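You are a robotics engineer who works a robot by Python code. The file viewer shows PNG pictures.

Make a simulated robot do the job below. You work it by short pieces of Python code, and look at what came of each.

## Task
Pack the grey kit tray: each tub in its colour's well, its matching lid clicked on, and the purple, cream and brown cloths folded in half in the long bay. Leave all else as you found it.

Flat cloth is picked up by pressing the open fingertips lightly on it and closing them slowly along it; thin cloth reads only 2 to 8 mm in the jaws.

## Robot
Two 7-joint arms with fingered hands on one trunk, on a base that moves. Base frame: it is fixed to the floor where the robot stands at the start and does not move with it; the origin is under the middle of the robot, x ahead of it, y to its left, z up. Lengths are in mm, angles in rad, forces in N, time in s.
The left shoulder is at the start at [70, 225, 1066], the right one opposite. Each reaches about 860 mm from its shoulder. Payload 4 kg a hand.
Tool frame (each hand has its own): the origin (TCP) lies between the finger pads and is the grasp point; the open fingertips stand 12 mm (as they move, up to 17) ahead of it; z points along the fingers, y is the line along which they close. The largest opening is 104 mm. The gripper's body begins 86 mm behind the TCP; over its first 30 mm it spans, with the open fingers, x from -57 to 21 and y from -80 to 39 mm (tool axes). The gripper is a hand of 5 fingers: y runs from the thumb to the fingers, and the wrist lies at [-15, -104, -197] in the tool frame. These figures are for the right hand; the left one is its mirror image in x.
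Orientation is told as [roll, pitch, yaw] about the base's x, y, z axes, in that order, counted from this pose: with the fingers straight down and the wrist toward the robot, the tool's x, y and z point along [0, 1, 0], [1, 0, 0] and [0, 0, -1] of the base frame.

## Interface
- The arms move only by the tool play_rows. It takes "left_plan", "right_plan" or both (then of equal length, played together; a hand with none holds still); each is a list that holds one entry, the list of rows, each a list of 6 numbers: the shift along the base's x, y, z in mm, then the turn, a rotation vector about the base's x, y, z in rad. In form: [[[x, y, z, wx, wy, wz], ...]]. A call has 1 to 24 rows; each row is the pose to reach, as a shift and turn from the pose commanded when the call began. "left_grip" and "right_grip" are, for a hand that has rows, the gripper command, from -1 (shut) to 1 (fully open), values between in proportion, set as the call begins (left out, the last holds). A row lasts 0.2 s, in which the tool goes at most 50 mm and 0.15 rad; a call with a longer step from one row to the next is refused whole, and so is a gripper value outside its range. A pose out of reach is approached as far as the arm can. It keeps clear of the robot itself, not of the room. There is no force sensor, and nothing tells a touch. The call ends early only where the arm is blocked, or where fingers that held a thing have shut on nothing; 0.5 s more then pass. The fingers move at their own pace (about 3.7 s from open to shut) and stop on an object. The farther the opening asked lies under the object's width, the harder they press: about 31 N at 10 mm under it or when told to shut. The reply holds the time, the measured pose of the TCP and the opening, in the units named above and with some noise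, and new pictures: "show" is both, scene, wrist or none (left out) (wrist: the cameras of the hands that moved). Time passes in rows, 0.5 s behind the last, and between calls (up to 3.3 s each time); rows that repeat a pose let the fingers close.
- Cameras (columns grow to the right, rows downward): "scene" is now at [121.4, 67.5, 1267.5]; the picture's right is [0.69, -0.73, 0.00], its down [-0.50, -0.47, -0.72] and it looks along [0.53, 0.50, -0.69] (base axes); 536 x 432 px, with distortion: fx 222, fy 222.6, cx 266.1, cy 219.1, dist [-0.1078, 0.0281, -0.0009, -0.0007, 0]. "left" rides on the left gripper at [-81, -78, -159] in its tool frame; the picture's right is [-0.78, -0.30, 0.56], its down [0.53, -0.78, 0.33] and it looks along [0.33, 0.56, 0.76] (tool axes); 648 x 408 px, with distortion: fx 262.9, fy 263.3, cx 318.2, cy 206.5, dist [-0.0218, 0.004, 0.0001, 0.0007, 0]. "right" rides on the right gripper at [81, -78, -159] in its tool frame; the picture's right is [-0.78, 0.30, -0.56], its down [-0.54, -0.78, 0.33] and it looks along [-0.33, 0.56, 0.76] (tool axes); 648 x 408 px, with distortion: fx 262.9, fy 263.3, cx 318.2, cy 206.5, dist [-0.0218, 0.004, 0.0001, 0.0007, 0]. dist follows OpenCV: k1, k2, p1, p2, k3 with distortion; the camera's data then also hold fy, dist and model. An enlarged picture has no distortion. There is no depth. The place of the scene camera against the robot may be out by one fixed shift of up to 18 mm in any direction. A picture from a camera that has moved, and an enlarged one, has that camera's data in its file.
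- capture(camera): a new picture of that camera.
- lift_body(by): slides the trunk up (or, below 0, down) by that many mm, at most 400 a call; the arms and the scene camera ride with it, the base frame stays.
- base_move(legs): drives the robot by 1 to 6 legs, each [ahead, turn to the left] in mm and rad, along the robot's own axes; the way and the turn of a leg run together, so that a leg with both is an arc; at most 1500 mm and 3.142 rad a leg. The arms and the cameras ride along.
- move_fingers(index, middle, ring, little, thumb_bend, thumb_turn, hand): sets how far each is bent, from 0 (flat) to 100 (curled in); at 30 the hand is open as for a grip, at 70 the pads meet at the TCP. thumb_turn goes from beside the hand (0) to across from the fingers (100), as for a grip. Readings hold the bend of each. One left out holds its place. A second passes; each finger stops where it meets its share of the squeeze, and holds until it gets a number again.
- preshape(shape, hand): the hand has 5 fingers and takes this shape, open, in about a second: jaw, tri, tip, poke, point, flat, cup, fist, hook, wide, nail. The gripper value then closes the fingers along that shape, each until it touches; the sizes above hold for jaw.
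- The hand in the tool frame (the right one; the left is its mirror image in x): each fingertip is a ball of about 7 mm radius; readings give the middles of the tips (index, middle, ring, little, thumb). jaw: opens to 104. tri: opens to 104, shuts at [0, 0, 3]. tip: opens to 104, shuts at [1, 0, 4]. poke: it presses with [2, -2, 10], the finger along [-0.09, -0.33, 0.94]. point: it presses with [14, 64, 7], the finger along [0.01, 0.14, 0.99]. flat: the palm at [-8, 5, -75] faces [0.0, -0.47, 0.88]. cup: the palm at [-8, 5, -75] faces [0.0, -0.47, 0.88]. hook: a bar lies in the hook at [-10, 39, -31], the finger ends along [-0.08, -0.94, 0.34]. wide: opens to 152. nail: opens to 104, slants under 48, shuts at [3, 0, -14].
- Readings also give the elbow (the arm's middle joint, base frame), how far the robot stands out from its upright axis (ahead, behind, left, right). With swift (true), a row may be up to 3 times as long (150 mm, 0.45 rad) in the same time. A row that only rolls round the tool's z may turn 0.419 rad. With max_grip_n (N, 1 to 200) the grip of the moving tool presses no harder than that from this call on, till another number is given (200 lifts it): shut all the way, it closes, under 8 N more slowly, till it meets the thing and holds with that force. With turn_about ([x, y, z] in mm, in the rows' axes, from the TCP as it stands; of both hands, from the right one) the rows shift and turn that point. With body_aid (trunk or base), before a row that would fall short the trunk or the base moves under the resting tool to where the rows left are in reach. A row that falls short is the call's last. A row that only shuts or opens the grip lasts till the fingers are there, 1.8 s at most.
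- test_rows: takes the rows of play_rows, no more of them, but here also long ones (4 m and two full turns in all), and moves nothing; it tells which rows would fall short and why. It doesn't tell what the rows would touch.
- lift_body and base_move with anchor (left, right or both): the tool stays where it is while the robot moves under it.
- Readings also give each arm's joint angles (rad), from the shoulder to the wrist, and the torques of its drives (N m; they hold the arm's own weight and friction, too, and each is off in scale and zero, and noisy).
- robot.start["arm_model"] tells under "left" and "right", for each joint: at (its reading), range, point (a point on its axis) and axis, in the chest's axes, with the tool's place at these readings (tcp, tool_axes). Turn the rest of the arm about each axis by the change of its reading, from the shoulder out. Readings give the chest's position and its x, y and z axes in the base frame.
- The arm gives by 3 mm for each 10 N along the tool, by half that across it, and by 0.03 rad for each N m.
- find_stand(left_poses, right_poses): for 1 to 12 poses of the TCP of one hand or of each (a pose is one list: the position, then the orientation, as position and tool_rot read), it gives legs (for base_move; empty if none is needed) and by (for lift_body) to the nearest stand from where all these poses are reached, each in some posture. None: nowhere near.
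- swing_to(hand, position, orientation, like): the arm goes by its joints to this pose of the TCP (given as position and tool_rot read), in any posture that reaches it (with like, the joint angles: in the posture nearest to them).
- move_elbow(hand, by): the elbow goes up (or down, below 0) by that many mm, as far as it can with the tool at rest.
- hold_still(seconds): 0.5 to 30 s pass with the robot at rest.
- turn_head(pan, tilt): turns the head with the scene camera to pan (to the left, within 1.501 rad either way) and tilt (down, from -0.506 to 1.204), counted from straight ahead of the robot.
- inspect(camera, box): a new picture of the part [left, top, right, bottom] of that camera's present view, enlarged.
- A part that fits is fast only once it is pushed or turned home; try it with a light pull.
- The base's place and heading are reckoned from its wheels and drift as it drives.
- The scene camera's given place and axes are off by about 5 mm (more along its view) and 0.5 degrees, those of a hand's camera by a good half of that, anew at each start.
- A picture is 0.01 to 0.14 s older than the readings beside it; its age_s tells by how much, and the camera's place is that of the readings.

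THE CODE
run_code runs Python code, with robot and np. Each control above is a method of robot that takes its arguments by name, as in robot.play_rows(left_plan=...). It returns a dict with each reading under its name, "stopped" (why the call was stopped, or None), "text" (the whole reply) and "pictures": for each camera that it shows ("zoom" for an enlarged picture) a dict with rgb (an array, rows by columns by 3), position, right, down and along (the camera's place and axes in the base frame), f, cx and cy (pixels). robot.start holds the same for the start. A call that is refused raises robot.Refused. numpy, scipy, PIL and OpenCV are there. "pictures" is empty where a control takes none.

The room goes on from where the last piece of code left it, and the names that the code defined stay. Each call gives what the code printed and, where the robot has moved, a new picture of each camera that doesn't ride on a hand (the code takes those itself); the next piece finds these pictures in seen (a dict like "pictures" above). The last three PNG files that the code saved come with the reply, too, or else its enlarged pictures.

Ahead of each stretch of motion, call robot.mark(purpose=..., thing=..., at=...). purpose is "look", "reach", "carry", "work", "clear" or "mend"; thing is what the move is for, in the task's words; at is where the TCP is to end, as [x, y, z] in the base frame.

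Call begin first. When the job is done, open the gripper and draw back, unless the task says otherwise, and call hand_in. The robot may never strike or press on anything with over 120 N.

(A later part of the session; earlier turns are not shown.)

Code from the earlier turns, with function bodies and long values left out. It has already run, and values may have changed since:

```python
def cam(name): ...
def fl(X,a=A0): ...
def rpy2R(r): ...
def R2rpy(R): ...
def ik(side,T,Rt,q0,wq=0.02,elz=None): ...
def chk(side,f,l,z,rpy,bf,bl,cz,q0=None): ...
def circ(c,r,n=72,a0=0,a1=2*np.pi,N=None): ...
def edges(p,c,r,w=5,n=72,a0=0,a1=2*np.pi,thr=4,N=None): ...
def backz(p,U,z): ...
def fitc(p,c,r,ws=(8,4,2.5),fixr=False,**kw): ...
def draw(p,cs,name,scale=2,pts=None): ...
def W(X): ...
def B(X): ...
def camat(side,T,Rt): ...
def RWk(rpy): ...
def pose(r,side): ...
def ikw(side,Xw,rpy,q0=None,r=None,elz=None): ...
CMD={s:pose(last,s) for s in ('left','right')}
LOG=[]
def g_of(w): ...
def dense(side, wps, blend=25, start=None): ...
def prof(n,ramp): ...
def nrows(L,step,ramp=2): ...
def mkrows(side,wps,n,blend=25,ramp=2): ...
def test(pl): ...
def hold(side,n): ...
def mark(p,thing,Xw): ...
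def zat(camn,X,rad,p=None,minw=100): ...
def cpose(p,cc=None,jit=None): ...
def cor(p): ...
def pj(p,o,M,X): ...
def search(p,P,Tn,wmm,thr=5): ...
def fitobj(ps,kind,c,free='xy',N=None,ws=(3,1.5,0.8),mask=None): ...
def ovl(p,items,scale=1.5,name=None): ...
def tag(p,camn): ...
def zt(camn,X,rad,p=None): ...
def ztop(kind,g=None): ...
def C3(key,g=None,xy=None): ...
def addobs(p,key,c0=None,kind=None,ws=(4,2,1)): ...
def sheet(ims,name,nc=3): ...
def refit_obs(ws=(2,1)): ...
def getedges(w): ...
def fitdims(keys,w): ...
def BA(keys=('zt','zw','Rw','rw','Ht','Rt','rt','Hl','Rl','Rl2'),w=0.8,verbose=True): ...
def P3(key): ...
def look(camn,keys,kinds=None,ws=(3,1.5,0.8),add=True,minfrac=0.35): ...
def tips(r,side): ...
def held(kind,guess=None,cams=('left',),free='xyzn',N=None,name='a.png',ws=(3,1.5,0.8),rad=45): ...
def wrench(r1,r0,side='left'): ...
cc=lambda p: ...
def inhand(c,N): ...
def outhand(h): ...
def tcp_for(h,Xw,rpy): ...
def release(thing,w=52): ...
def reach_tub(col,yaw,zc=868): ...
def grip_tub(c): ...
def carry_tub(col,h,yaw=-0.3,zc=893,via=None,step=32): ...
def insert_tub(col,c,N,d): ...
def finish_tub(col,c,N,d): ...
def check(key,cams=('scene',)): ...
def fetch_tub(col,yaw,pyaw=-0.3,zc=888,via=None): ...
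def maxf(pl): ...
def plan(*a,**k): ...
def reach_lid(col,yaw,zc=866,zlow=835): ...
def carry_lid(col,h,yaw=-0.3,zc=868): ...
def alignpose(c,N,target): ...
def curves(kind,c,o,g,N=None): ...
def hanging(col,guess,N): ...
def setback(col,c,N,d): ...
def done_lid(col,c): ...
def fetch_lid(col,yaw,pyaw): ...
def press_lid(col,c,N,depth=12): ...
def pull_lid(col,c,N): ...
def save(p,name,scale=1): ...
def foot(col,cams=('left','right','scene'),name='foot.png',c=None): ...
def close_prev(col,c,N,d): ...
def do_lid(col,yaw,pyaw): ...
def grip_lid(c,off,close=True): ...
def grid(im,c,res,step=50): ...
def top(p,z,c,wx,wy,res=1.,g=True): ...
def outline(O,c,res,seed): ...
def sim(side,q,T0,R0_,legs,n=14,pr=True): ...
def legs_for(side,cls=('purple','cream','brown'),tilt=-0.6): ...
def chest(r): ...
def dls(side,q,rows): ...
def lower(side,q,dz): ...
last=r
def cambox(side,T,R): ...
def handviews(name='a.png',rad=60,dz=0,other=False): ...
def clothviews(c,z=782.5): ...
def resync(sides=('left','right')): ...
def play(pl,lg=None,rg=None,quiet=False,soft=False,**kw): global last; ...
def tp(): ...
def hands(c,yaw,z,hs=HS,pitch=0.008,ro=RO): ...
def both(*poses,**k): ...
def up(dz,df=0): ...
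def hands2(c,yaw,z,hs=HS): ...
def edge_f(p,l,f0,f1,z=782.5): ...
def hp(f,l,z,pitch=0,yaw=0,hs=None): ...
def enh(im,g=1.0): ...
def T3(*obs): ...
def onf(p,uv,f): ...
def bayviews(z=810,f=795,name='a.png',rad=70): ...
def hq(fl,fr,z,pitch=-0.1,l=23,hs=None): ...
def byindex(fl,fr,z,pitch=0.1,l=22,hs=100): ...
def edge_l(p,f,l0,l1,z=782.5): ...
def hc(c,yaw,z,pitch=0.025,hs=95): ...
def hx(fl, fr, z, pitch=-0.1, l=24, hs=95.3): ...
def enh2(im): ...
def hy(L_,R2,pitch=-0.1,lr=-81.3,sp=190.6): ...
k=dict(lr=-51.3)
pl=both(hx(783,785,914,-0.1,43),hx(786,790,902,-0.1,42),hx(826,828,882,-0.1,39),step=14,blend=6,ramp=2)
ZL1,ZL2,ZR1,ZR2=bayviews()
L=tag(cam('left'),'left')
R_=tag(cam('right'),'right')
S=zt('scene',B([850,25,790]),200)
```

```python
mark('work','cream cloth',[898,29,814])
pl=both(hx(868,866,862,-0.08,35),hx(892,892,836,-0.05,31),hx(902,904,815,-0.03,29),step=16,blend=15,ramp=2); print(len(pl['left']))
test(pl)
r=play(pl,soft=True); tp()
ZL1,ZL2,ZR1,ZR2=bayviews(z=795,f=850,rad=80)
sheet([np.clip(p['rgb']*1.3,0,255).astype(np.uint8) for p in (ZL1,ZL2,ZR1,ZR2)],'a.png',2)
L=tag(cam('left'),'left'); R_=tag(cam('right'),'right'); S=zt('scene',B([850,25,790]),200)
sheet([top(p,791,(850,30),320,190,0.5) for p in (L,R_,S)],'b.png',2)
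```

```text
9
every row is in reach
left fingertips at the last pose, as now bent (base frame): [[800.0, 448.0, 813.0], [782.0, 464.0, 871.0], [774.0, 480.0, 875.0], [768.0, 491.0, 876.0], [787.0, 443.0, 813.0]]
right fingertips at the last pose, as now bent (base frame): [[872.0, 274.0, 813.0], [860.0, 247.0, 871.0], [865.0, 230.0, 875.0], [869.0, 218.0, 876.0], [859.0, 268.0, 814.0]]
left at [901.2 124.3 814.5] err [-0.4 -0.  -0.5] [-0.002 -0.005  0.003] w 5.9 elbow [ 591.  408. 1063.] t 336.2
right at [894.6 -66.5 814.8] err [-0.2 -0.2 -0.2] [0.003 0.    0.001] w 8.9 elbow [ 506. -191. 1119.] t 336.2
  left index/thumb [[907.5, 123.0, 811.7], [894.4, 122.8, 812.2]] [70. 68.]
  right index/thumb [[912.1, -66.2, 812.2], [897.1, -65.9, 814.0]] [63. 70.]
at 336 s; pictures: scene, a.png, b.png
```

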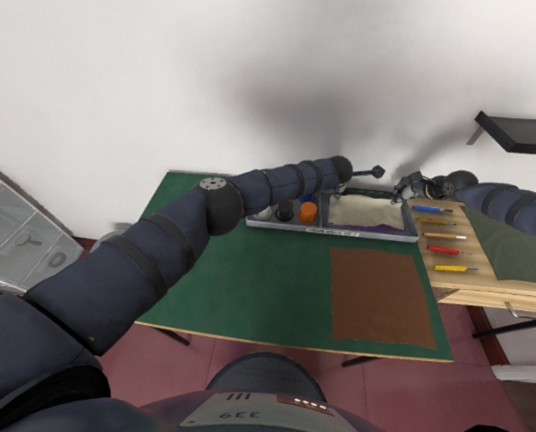

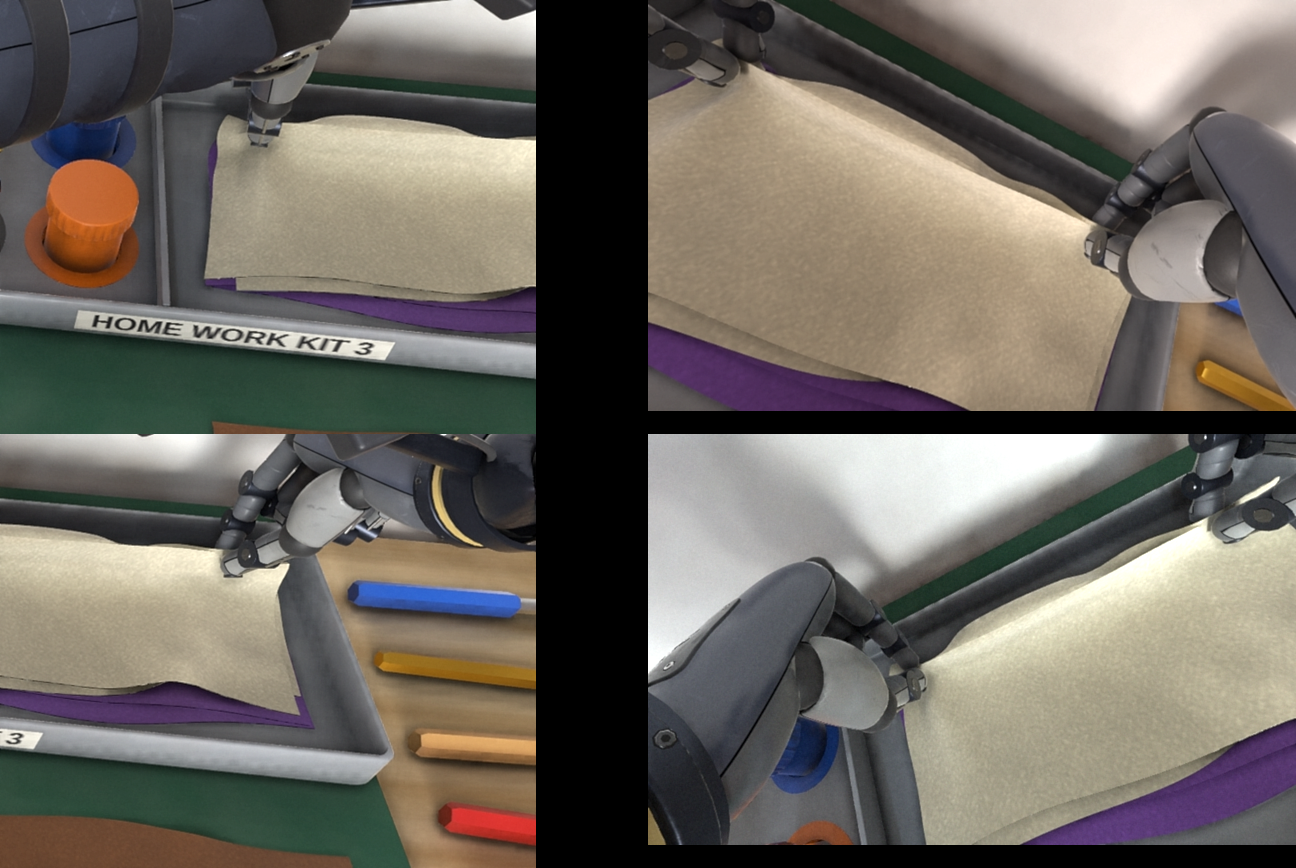

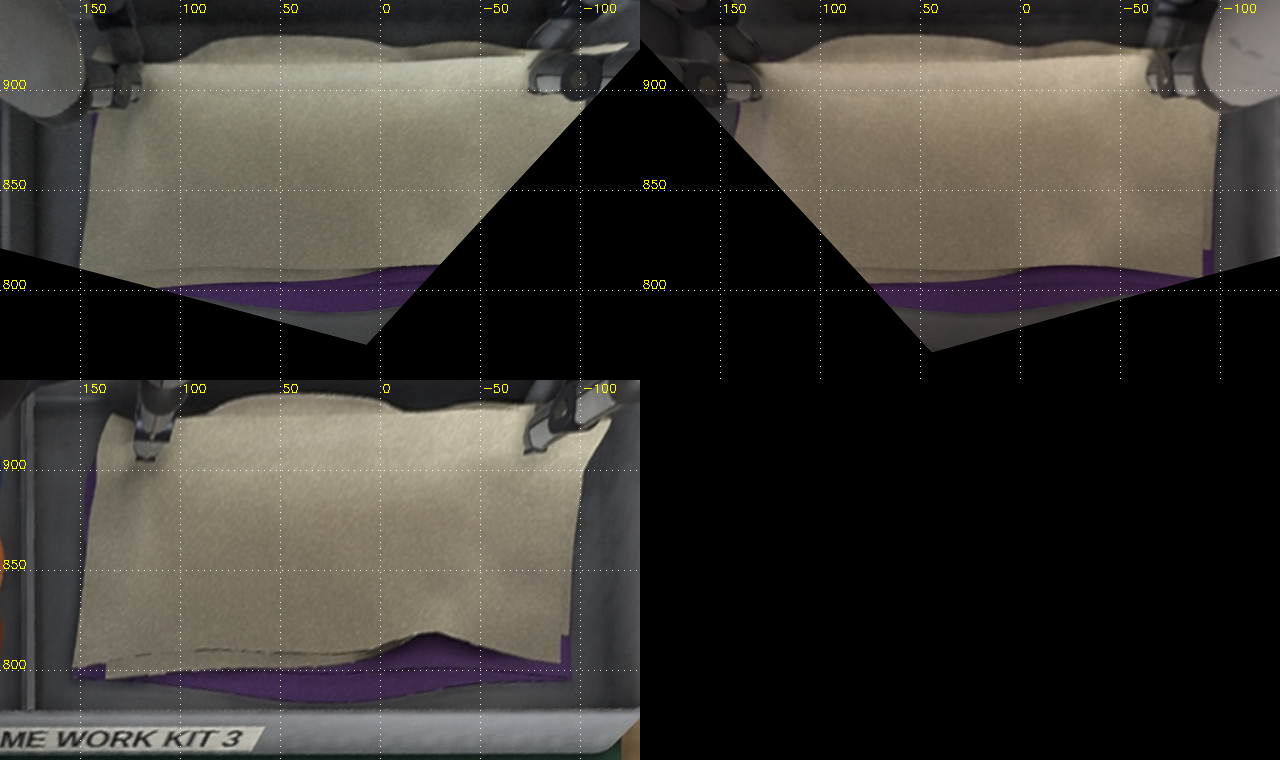

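```python
mark('work','cream cloth',[897,20,812])
pl=both(hx(901,903,812,-0.03,20),n=3)
r=play(pl,soft=True)
mark('clear','cream cloth',[850,22,875])
pl=both(hx(896,899,836,-0.02,20),hq(852,852,878,0.03,22,97),step=22,blend=15,ramp=2)
pl={k:np.r_[np.zeros((3,6)),v] for k,v in pl.items()}; print(len(pl['left']))
r=play(pl,lg=58,rg=58,soft=True); tp()
ZL1,ZL2,ZR1,ZR2=bayviews(z=795,f=860,rad=80)
sheet([np.clip(p['rgb']*1.3,0,255).astype(np.uint8) for p in (ZL1,ZL2,ZR1,ZR2)],'a.png',2)
L=tag(cam('left'),'left'); R_=tag(cam('right'),'right'); S=zt('scene',B([850,25,790]),200)
sheet([top(p,791,(850,30),320,190,0.5) for p in (L,R_,S)],'b.png',2)
```

```text
left at [900.4 115.1 812. ] err [-0.2 -0.2  0. ] [-0.002 -0.005  0.003] w 5.9 elbow [ 585.  395. 1062.] t 337.4
right at [894.2 -75.2 812.2] err [0.4 0.1 0.2] [ 0.001 -0.001  0.001] w 8.9 elbow [ 503. -194. 1117.] t 337.4
9
left at [852.4 119.2 877.8] err [ 0.4  0.2 -0.2] [0.003 0.    0.005] w 59.1 elbow [ 607.  446. 1095.] t 340.6
right at [852.9 -75.6 877.9] err [ 0.9 -0.6 -0.1] [ 0.001 -0.004  0.003] w 58.1 elbow [ 467. -222. 1147.] t 340.6
  left index/thumb [[888.4, 118.6, 872.8], [814.8, 118.5, 876.1]] [47. 46.]
  right index/thumb [[888.4, -74.6, 873.4], [815.8, -75.6, 876.4]] [47. 48.]
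at 341 s; pictures: scene, a.png, b.png
```

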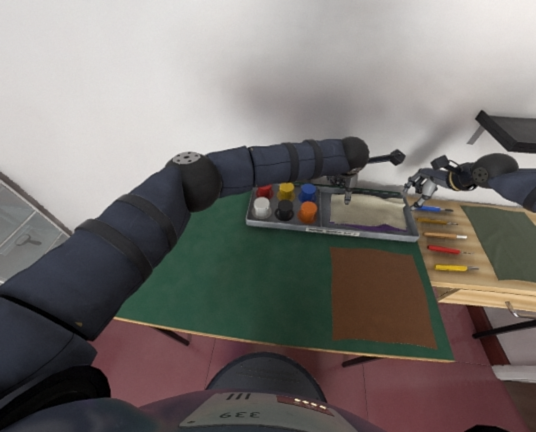

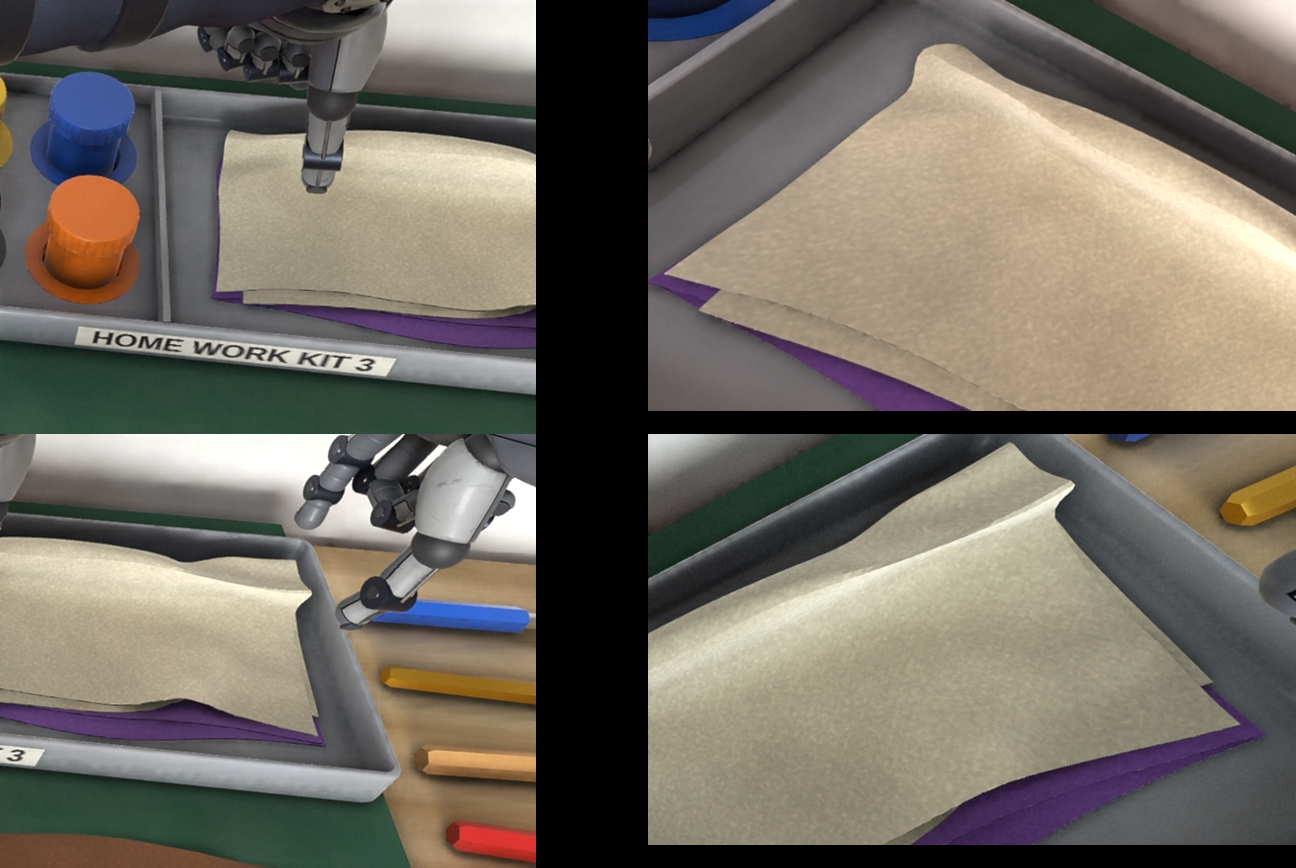

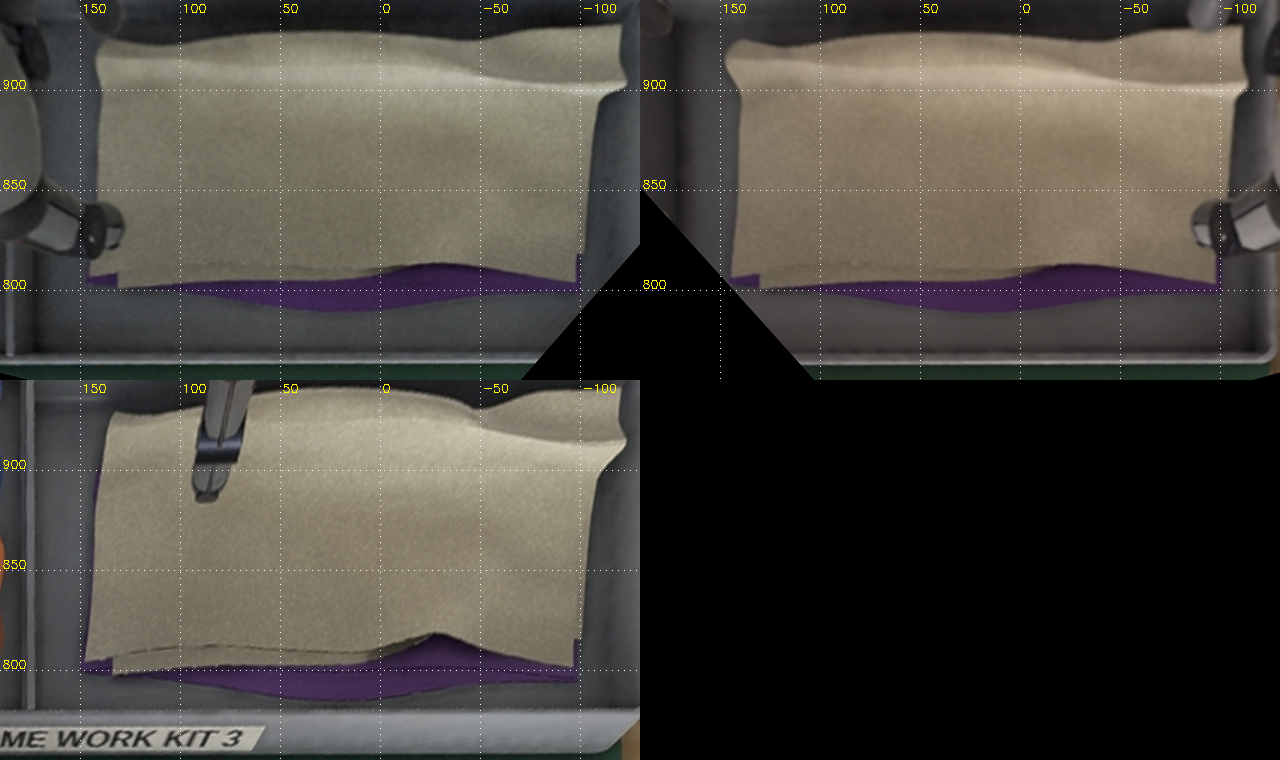

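```python
print('ridge R',T3((ZR1,(311,594-434)),(ZR2,(1074-648,485-434))))
print('fold R',T3((ZR1,(297,560-434)),(ZR2,(1011-648,444-434))))
print('fold L',T3((ZL1,(228,131)),(ZL2,(925-648,48))))
print('bump',T3((ZR1,(185,699-434)),(ZR2,(1010-648,780-434))))
print('corners',T3((ZL1,(217,291)),(ZL2,(666-648,272))),T3((ZL1,(243,303)),(ZL2,(699-648,310))),T3((ZR1,(317,736-434)),(ZR2,(1240-648,725-434))),T3((ZR1,(319,715-434)),(ZR2,(1213-648,684-434))))
P=[zt('scene',B([812,-30,795]),30),zt('right',B([812,-30,795]),30),zt('left',B([812,-30,795]),35),zt('left',B([910,-85,800]),35)]
sheet([np.clip(p['rgb']*1.3,0,255).astype(np.uint8) for p in P],'a.png',2)
```

```text
ridge R (array([ 893.1, -108. ,  810.2]), [0.4, 0.4])
fold R (array([ 919.4, -105.5,  811.4]), [0.3, 0.3])
fold L (array([910. , 138.1, 805.9]), [1.5, 1.5])
bump (array([814. , -28.9, 796. ]), [3.8, 3.8])
corners (array([807. , 146.2, 788. ]), [0.2, 0.2]) (array([801.2, 132.3, 786.8]), [0.1, 0.1]) (array([803.7, -98.9, 787.6]), [0.4, 0.4]) (array([ 817.5, -102.2,  789.4]), [0.0, 0.0])
at 341 s; pictures: a.png
```

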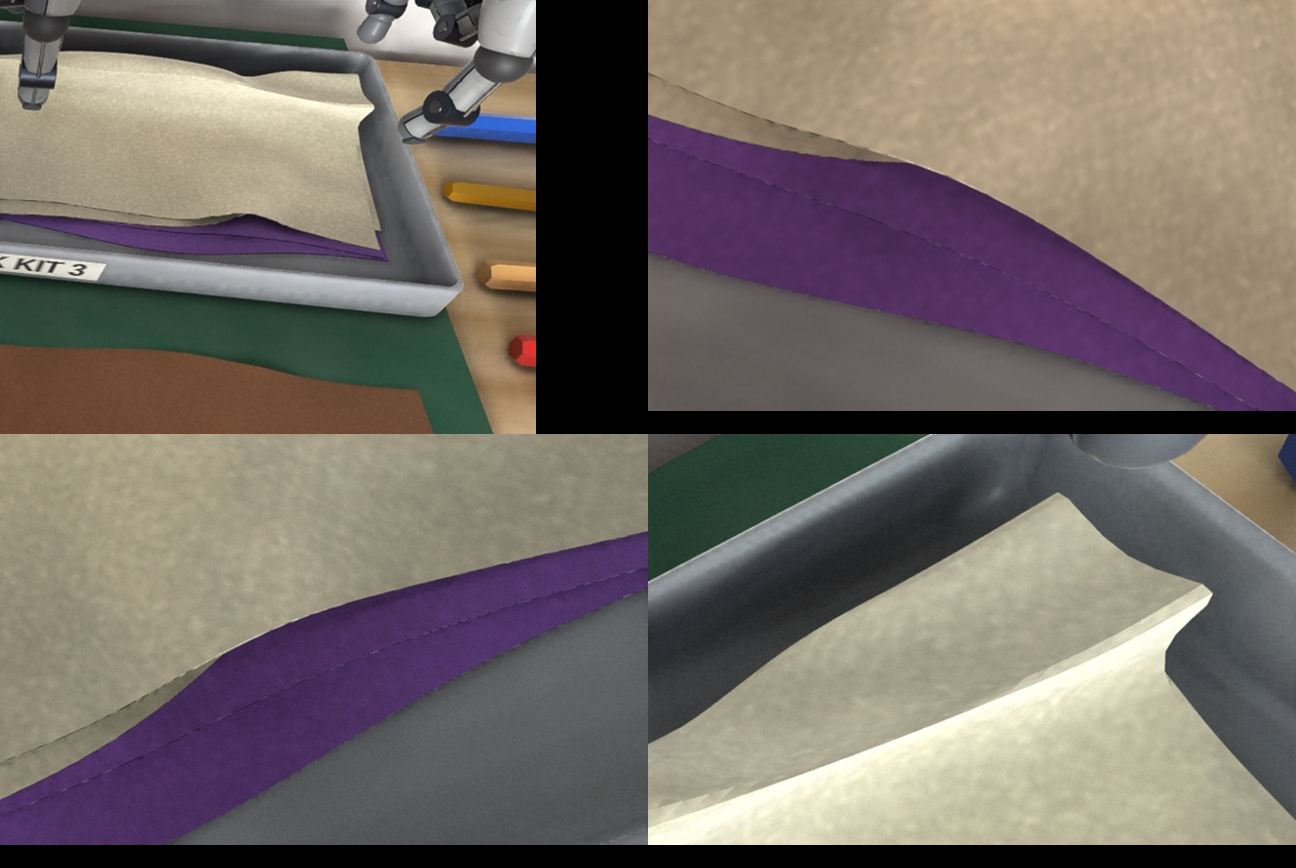

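```python
mark('work','cream cloth',[873,14,807])
kw=dict(l=14,hs=104,pitch=0.09)
wps=[byindex(894,882,830,**kw),byindex(903,892,812,**kw),byindex(912,905,799,**kw)]
pl=both(*wps,step=16,blend=8,ramp=2); print(len(pl['left']))
r=play(pl,soft=True); tp()
P=[zt(c_,B([905,l_,797]),50) for c_,l_ in (('right',110),('left',-80),('left',60),('right',-20))]
sheet([p['rgb'] for p in P],'c.png',2)
mark('clear','cream cloth',[835,24,868])
pl=both(up(25,0),hq(835,835,868,0.03,24,96),step=22,blend=10,ramp=2); print(len(pl['left']))
r=play(pl,soft=True)
ZL1,ZL2,ZR1,ZR2=bayviews(z=795,f=860,rad=80)
sheet([np.clip(p['rgb']*1.3,0,255).astype(np.uint8) for p in (ZL1,ZL2,ZR1,ZR2)],'a.png',2)
L=tag(cam('left'),'left'); R_=tag(cam('right'),'right'); S=zt('scene',B([850,25,790]),200)
sheet([top(p,791,(850,30),320,190,0.5) for p in (L,R_,S)],'b.png',2)
```

```text
8
left at [876.3 118.7 806. ] err [-0.1 -0.1 -0.1] [-0.002  0.001  0.001] w 59.1 elbow [ 588.  403. 1061.] t 342.7
right at [869.8 -91.  805.6] err [ 0.  -0.1 -0.2] [ 0.004 -0.001 -0.004] w 58.1 elbow [ 498. -198. 1118.] t 342.7
  left index/thumb [[911.9, 117.9, 798.8], [838.6, 118.1, 806.6]] [47. 46.]
  right index/thumb [[905.0, -90.2, 798.8], [832.7, -90.7, 806.5]] [47. 48.]
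6
left at [835.5 119.6 867.9] err [ 0.5 -0.4 -0.1] [ 0.003 -0.005  0.002] w 59.1 elbow [ 608.  455. 1089.] t 344.4
right at [835.2 -72.6 868.1] err [ 0.2 -0.6  0.1] [-0.001 -0.004  0.001] w 58.1 elbow [ 456. -229. 1148.] t 344.4
at 344 s; pictures: scene, c.png, a.png, b.png
```

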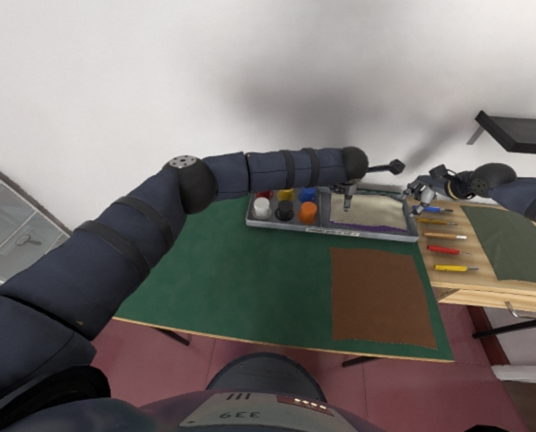

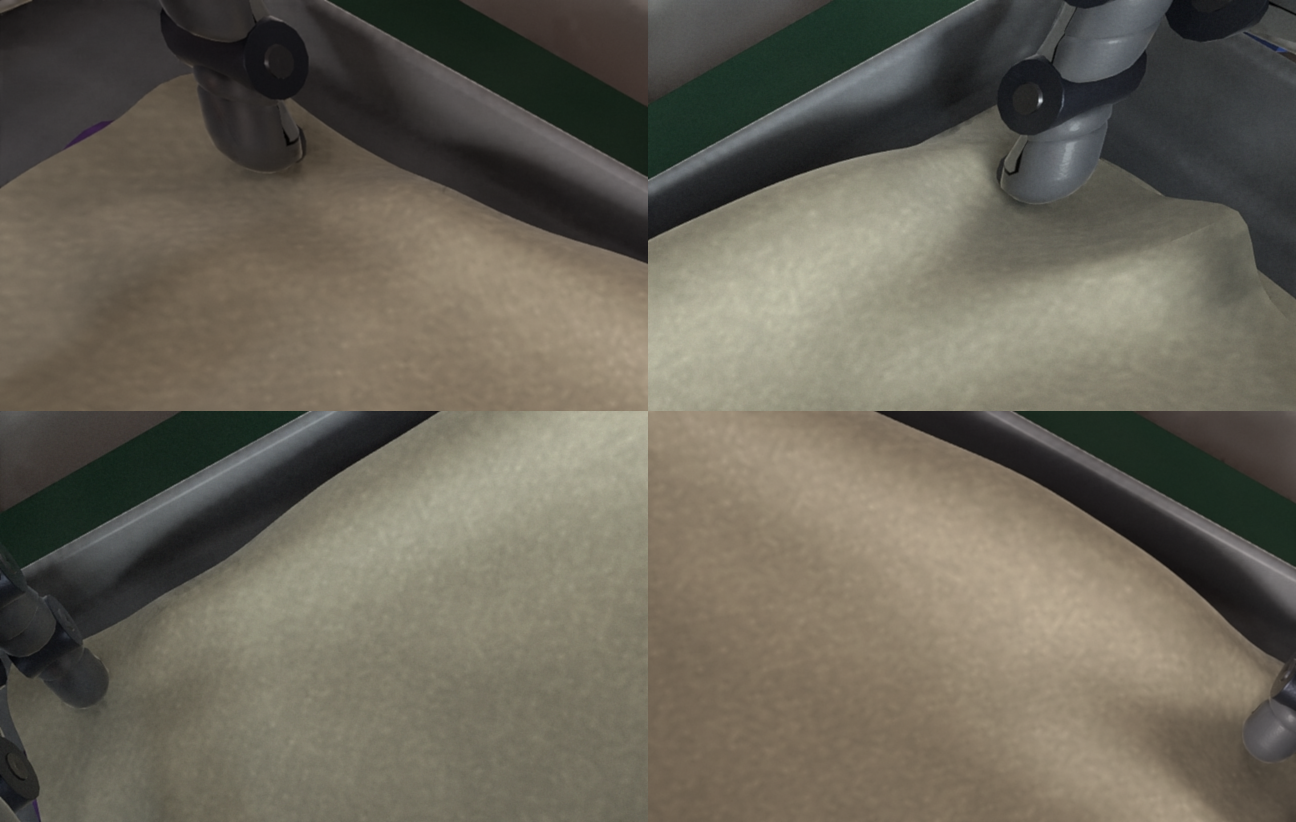

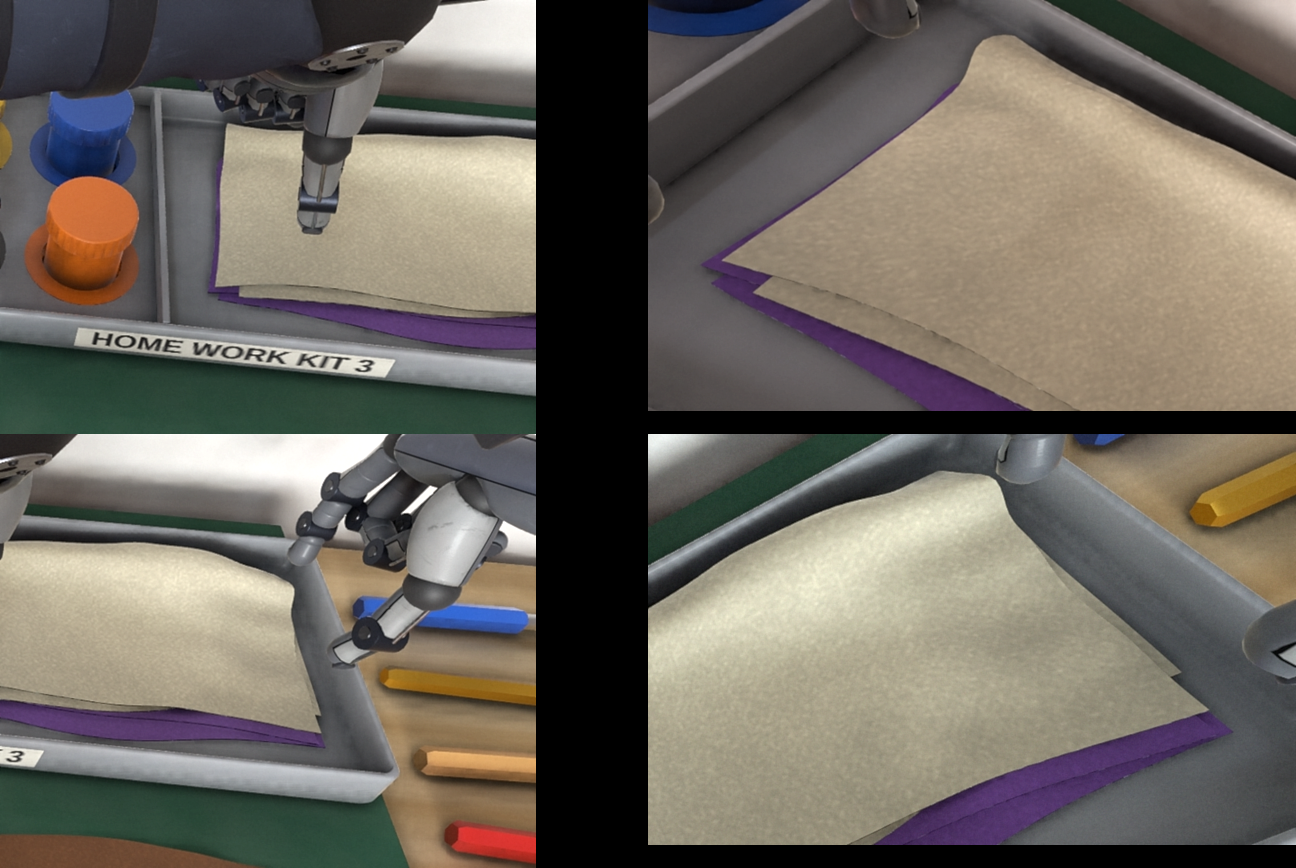

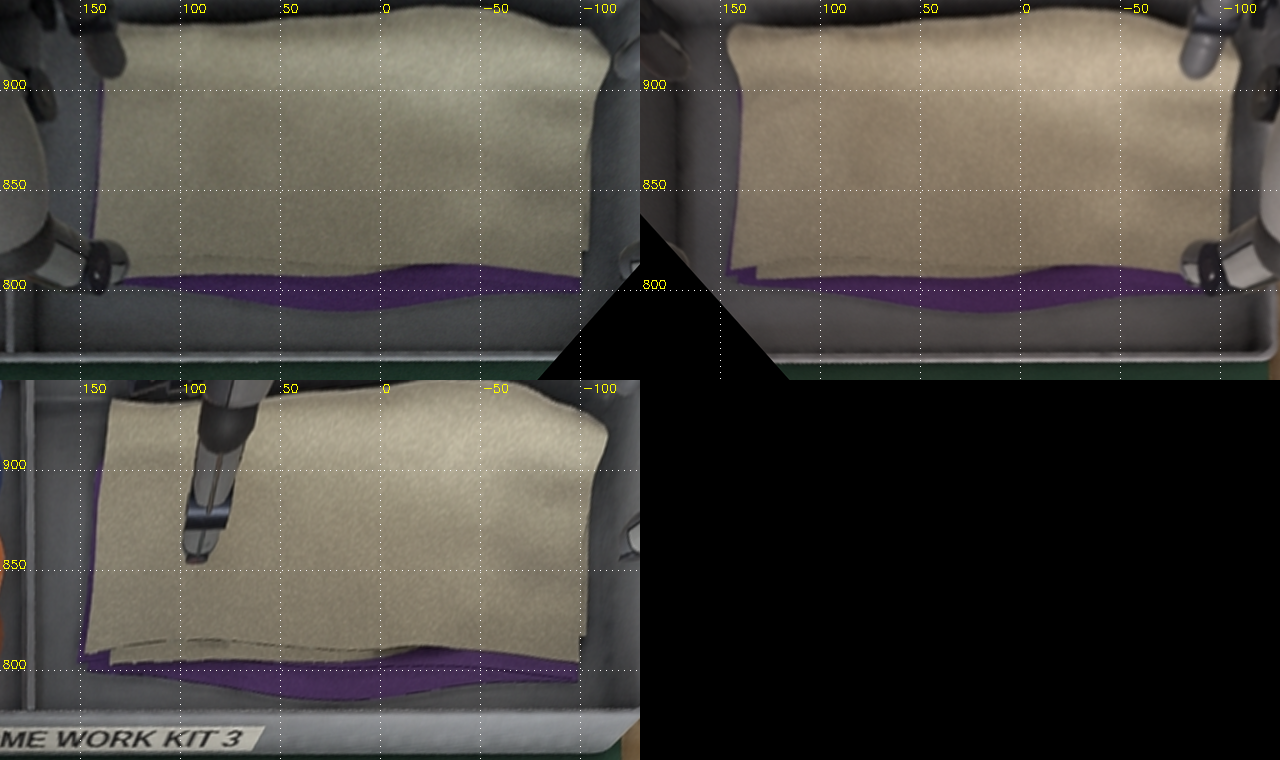

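```python
S=zt('scene',B([594,27,782]),210)
save(top(S,782.5,(594,27),340,340,0.45),'a.png')
for l_ in (140,122,100,60,27,-10,-45,-68,-88):
    n_=edge_f(S,l_,452,500); f_=edge_f(S,l_,690,745); print(l_,n_,f_,(n_[0]+f_[0])/2,f_[0]-n_[0])
for f_ in (490,540,594,650,700):
    a_=edge_l(S,f_,-113,-80); b_=edge_l(S,f_,130,175); print(f_,a_,b_,(a_[0]+b_[0])/2)
print(np.round(last['left_joint angles'],2),np.round(last['right_joint angles'],2))
```

```text
140 (467.5, 0.16) (718.0, 0.1) 592.75 250.5
122 (470.5, 0.16) (718.0, 0.1) 594.25 247.5
100 (473.0, 0.14) (719.0, 0.09) 596.0 246.0
60 (472.5, 0.14) (723.0, 0.09) 597.75 250.5
27 (471.5, 0.14) (726.0, 0.1) 598.75 254.5
-10 (472.5, 0.16) (723.0, 0.1) 597.75 250.5
-45 (471.5, 0.14) (717.5, 0.09) 594.5 246.0
-68 (468.5, 0.14) (717.0, 0.09) 592.75 248.5
-88 (466.0, 0.14) (718.0, 0.1) 592.0 252.0
490 (-95.0, 0.13) (152.5, 0.15) 28.75
540 (-97.0, 0.13) (152.0, 0.14) 27.5
594 (-102.5, 0.11) (151.0, 0.13) 24.25
650 (-101.0, 0.11) (147.5, 0.12) 23.25
700 (-97.0, 0.11) (150.5, 0.12) 26.75
[ 1.38 -0.11 -1.58  1.1   0.82 -1.15  1.43] [ 1.58  1.12 -1.86  1.53 -1.71  0.65 -2.56]
at 344 s; pictures: a.png
```

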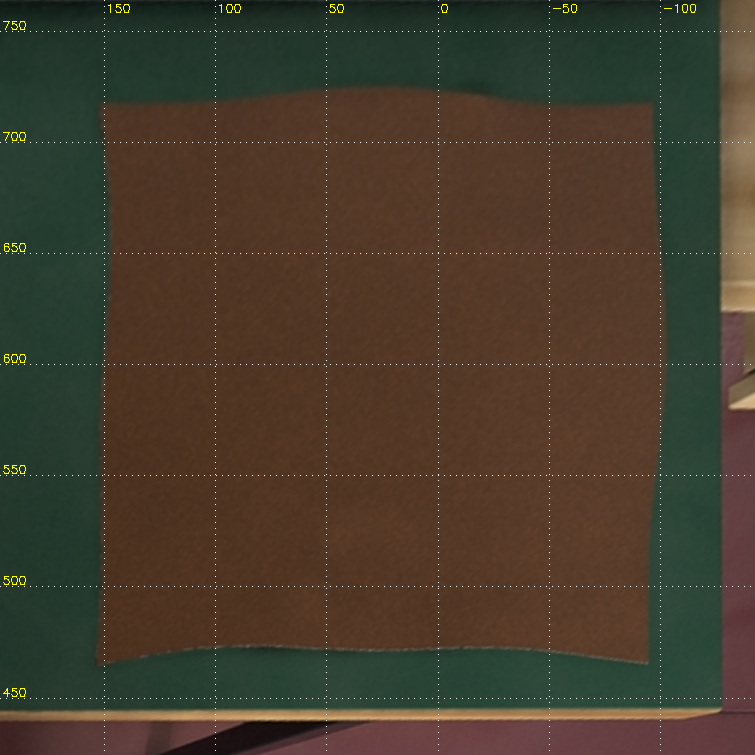

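```python
BC=(610,27.5); HB=104
wps=[hc((740,26),0,868,0.01,100),hc((630,27.5),0,835,0.008,HB),hc(BC,0,815,0.008,HB),hc(BC,0,800,0.008,HB)]
for s_ in ('left','right'):
    q=last[s_+'_joint angles']
    sim(s_,q,*CMD[s_],[(str(i),[w[s_]]) for i,w in enumerate(wps)])
pl=both(*wps,step=38,blend=25,ramp=3); print(len(pl['left']))
test(pl)
```

```text
l 0              [ 1.36 -0.01 -1.63  1.54  0.71 -1.35  1.71] elbow [ 611.  489. 1082.] minz 1082.0 err 0.1 tight []
l 1              [ 1.27 -0.02 -1.73  1.84  0.58 -1.55  1.97] elbow [ 603.  486. 1051.] minz 1051.0 err 0.1 tight []
l 2              [ 1.23 -0.03 -1.77  1.85  0.53 -1.57  2.02] elbow [ 598.  481. 1038.] minz 1038.0 err 0.1 tight []
l 3              [ 1.21 -0.03 -1.8   1.83  0.5  -1.54  2.03] elbow [ 595.  481. 1031.] minz 1031.0 err 0.1 tight []
r 0              [ 1.59  1.4  -1.89  1.91 -1.94  0.67 -2.38] elbow [ 372. -263. 1147.] minz 1147.0 err 0.1 tight []
r 1              [ 1.51  1.68 -1.97  2.2  -2.21  0.59 -2.25] elbow [ 277. -272. 1145.] minz 1144.0 err 0.1 tight []
r 2              [ 1.48  1.71 -2.04  2.22 -2.34  0.53 -2.18] elbow [ 268. -271. 1145.] minz 1145.0 err 0.1 tight []
r 3              [ 1.47  1.68 -2.08  2.2  -2.42  0.5  -2.11] elbow [ 276. -272. 1143.] minz 1143.0 err 0.1 tight []
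10
every row is in reach
left fingertips at the last pose, as now bent (base frame): [[553.0, 359.0, 796.0], [509.0, 363.0, 845.0], [500.0, 377.0, 849.0], [494.0, 388.0, 854.0], [485.0, 333.0, 797.0]]
right fingertips at the last pose, as now bent (base frame): [[629.0, 167.0, 796.0], [599.0, 135.0, 844.0], [602.0, 118.0, 849.0], [606.0, 105.0, 854.0], [561.0, 140.0, 797.0]]
at 344 s; pictures: scene
```

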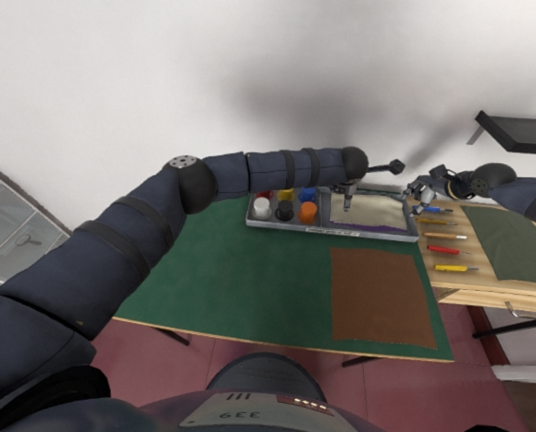

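```python
mark('reach','brown cloth',[610,27.5,791])
ex=both(hc(BC,0,790.7,0.008,HB),n=1)
pl2={k:np.r_[v,v[-1]+np.outer([0.5,0.85,1.0],ex[k][-1]-v[-1])] for k,v in pl.items()}
r=play(pl2,soft=True); tp()
L,R_,S=clothviews((600,27))
```

```text
left at [609.9 131.4 792.6] err [-0.1 -0.1  1.9] [-0.003 -0.003  0.004] w 58.7 elbow [ 588.  484. 1014.] t 347.1
right at [609.8 -76.7 792.3] err [-0.2 -0.2  1.6] [ 0.001 -0.001  0.   ] w 58.1 elbow [ 281. -271. 1144.] t 347.1
  left index/thumb [[646.0, 130.7, 788.5], [572.3, 130.6, 789.9]] [47. 46.]
  right index/thumb [[645.5, -75.8, 788.4], [572.8, -76.6, 790.1]] [47. 48.]
at 347 s; pictures: scene, a.png, b.png
```

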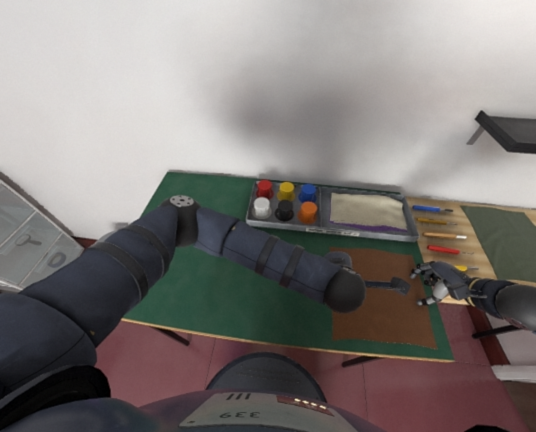

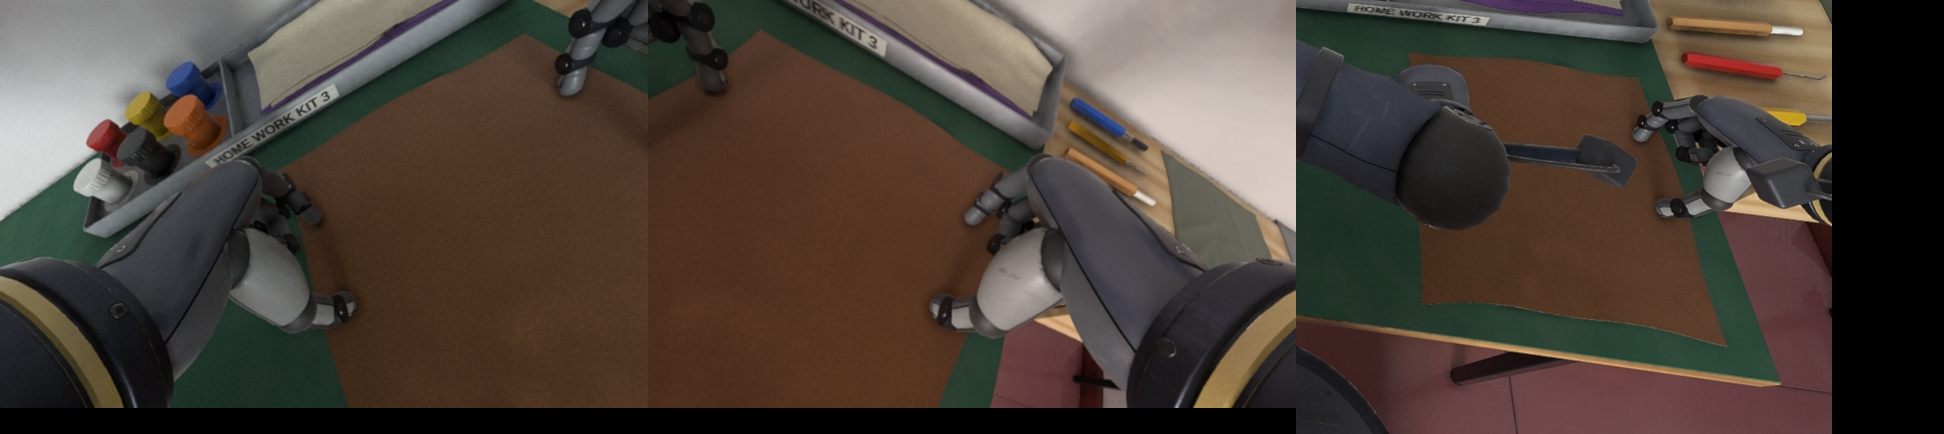

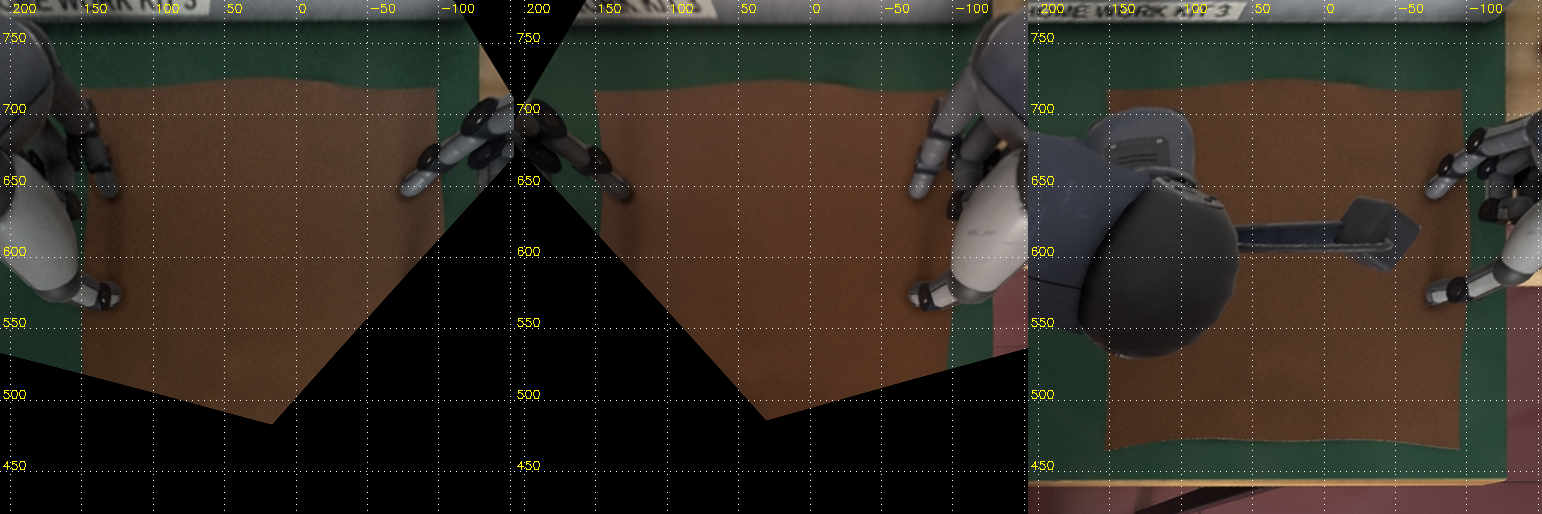

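```python
mark('work','brown cloth',[610,27.5,792])
r=robot.move_fingers(thumb_bend=62,hand='right'); last=r; LOG.append(r); print(r['stopped'],r['time_s']); tp()
L,R_,S=clothviews((600,27))
```

```text
None 348.1
  left index/thumb [[646.2, 131.0, 787.9], [572.5, 132.7, 790.0]] [47. 47.]
  right index/thumb [[645.2, -75.9, 788.4], [591.8, -74.5, 789.9]] [47. 60.]
at 348 s; pictures: scene, a.png, b.png
```

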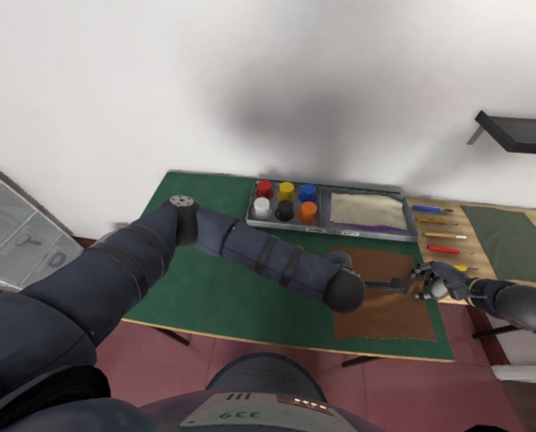

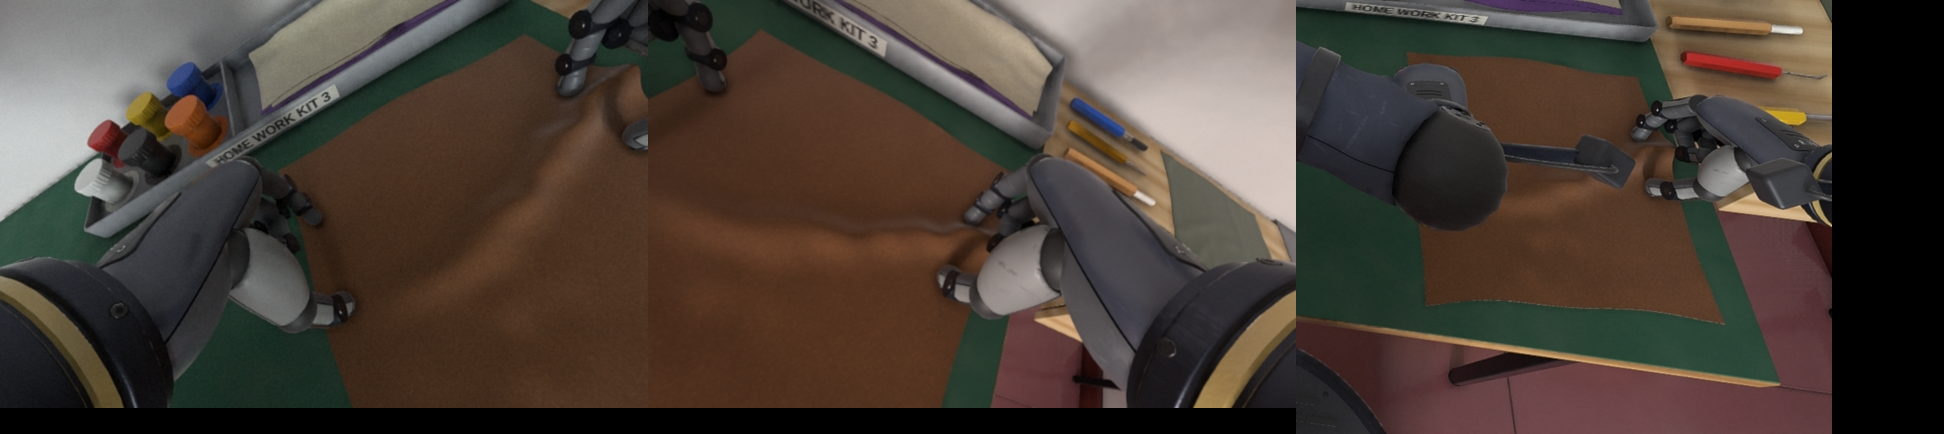

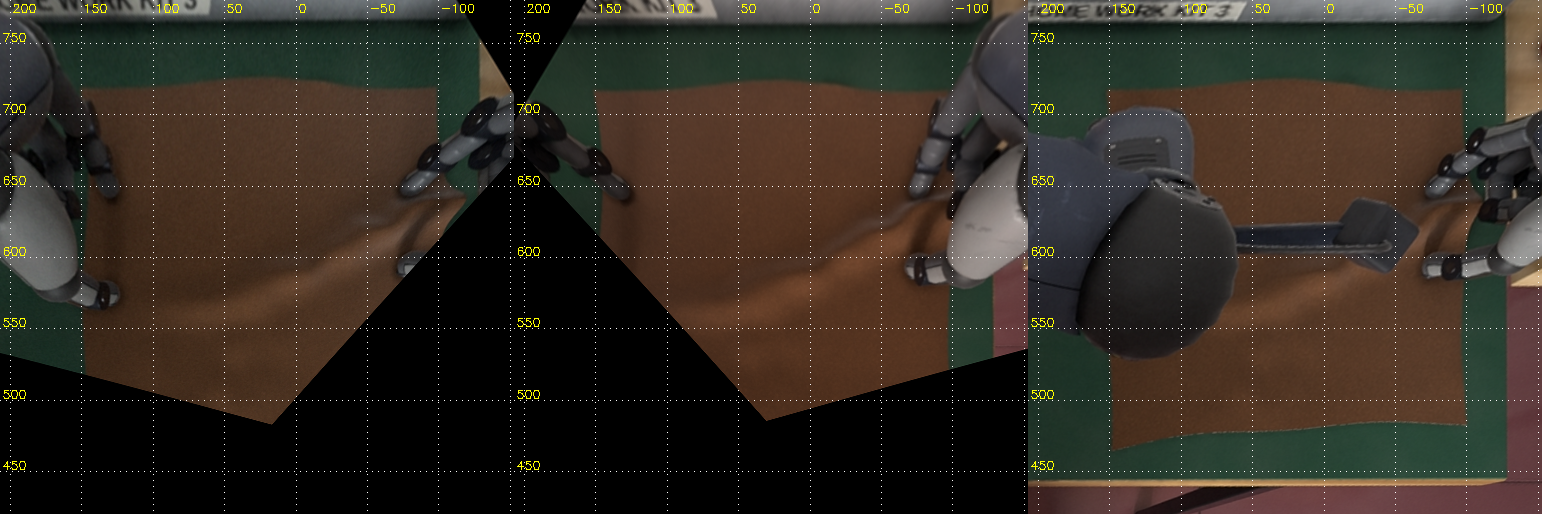

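```python
P=[zt('left',B([620,-75,790]),45),zt('right',B([615,-60,790]),50),zt('scene',B([615,-80,790]),40),zt('right',B([590,20,785]),90)]
sheet([np.clip(p['rgb']*1.8,0,255).astype(np.uint8) for p in P],'a.png',2)
print(last['right_bend'],last['right_fingertips'],last['right_gripper_width'],last['right_shape'])
```

```text
[47.0, 93.0, 95.0, 96.0, 60.0, 100.0] [[0.1, 35.7, 3.7], [-9.2, -3.8, -47.4], [-25.0, -7.4, -55.4], [-37.4, -8.3, -62.2], [1.6, -17.7, 2.8]] 39.3 fingers
at 348 s; pictures: a.png
```

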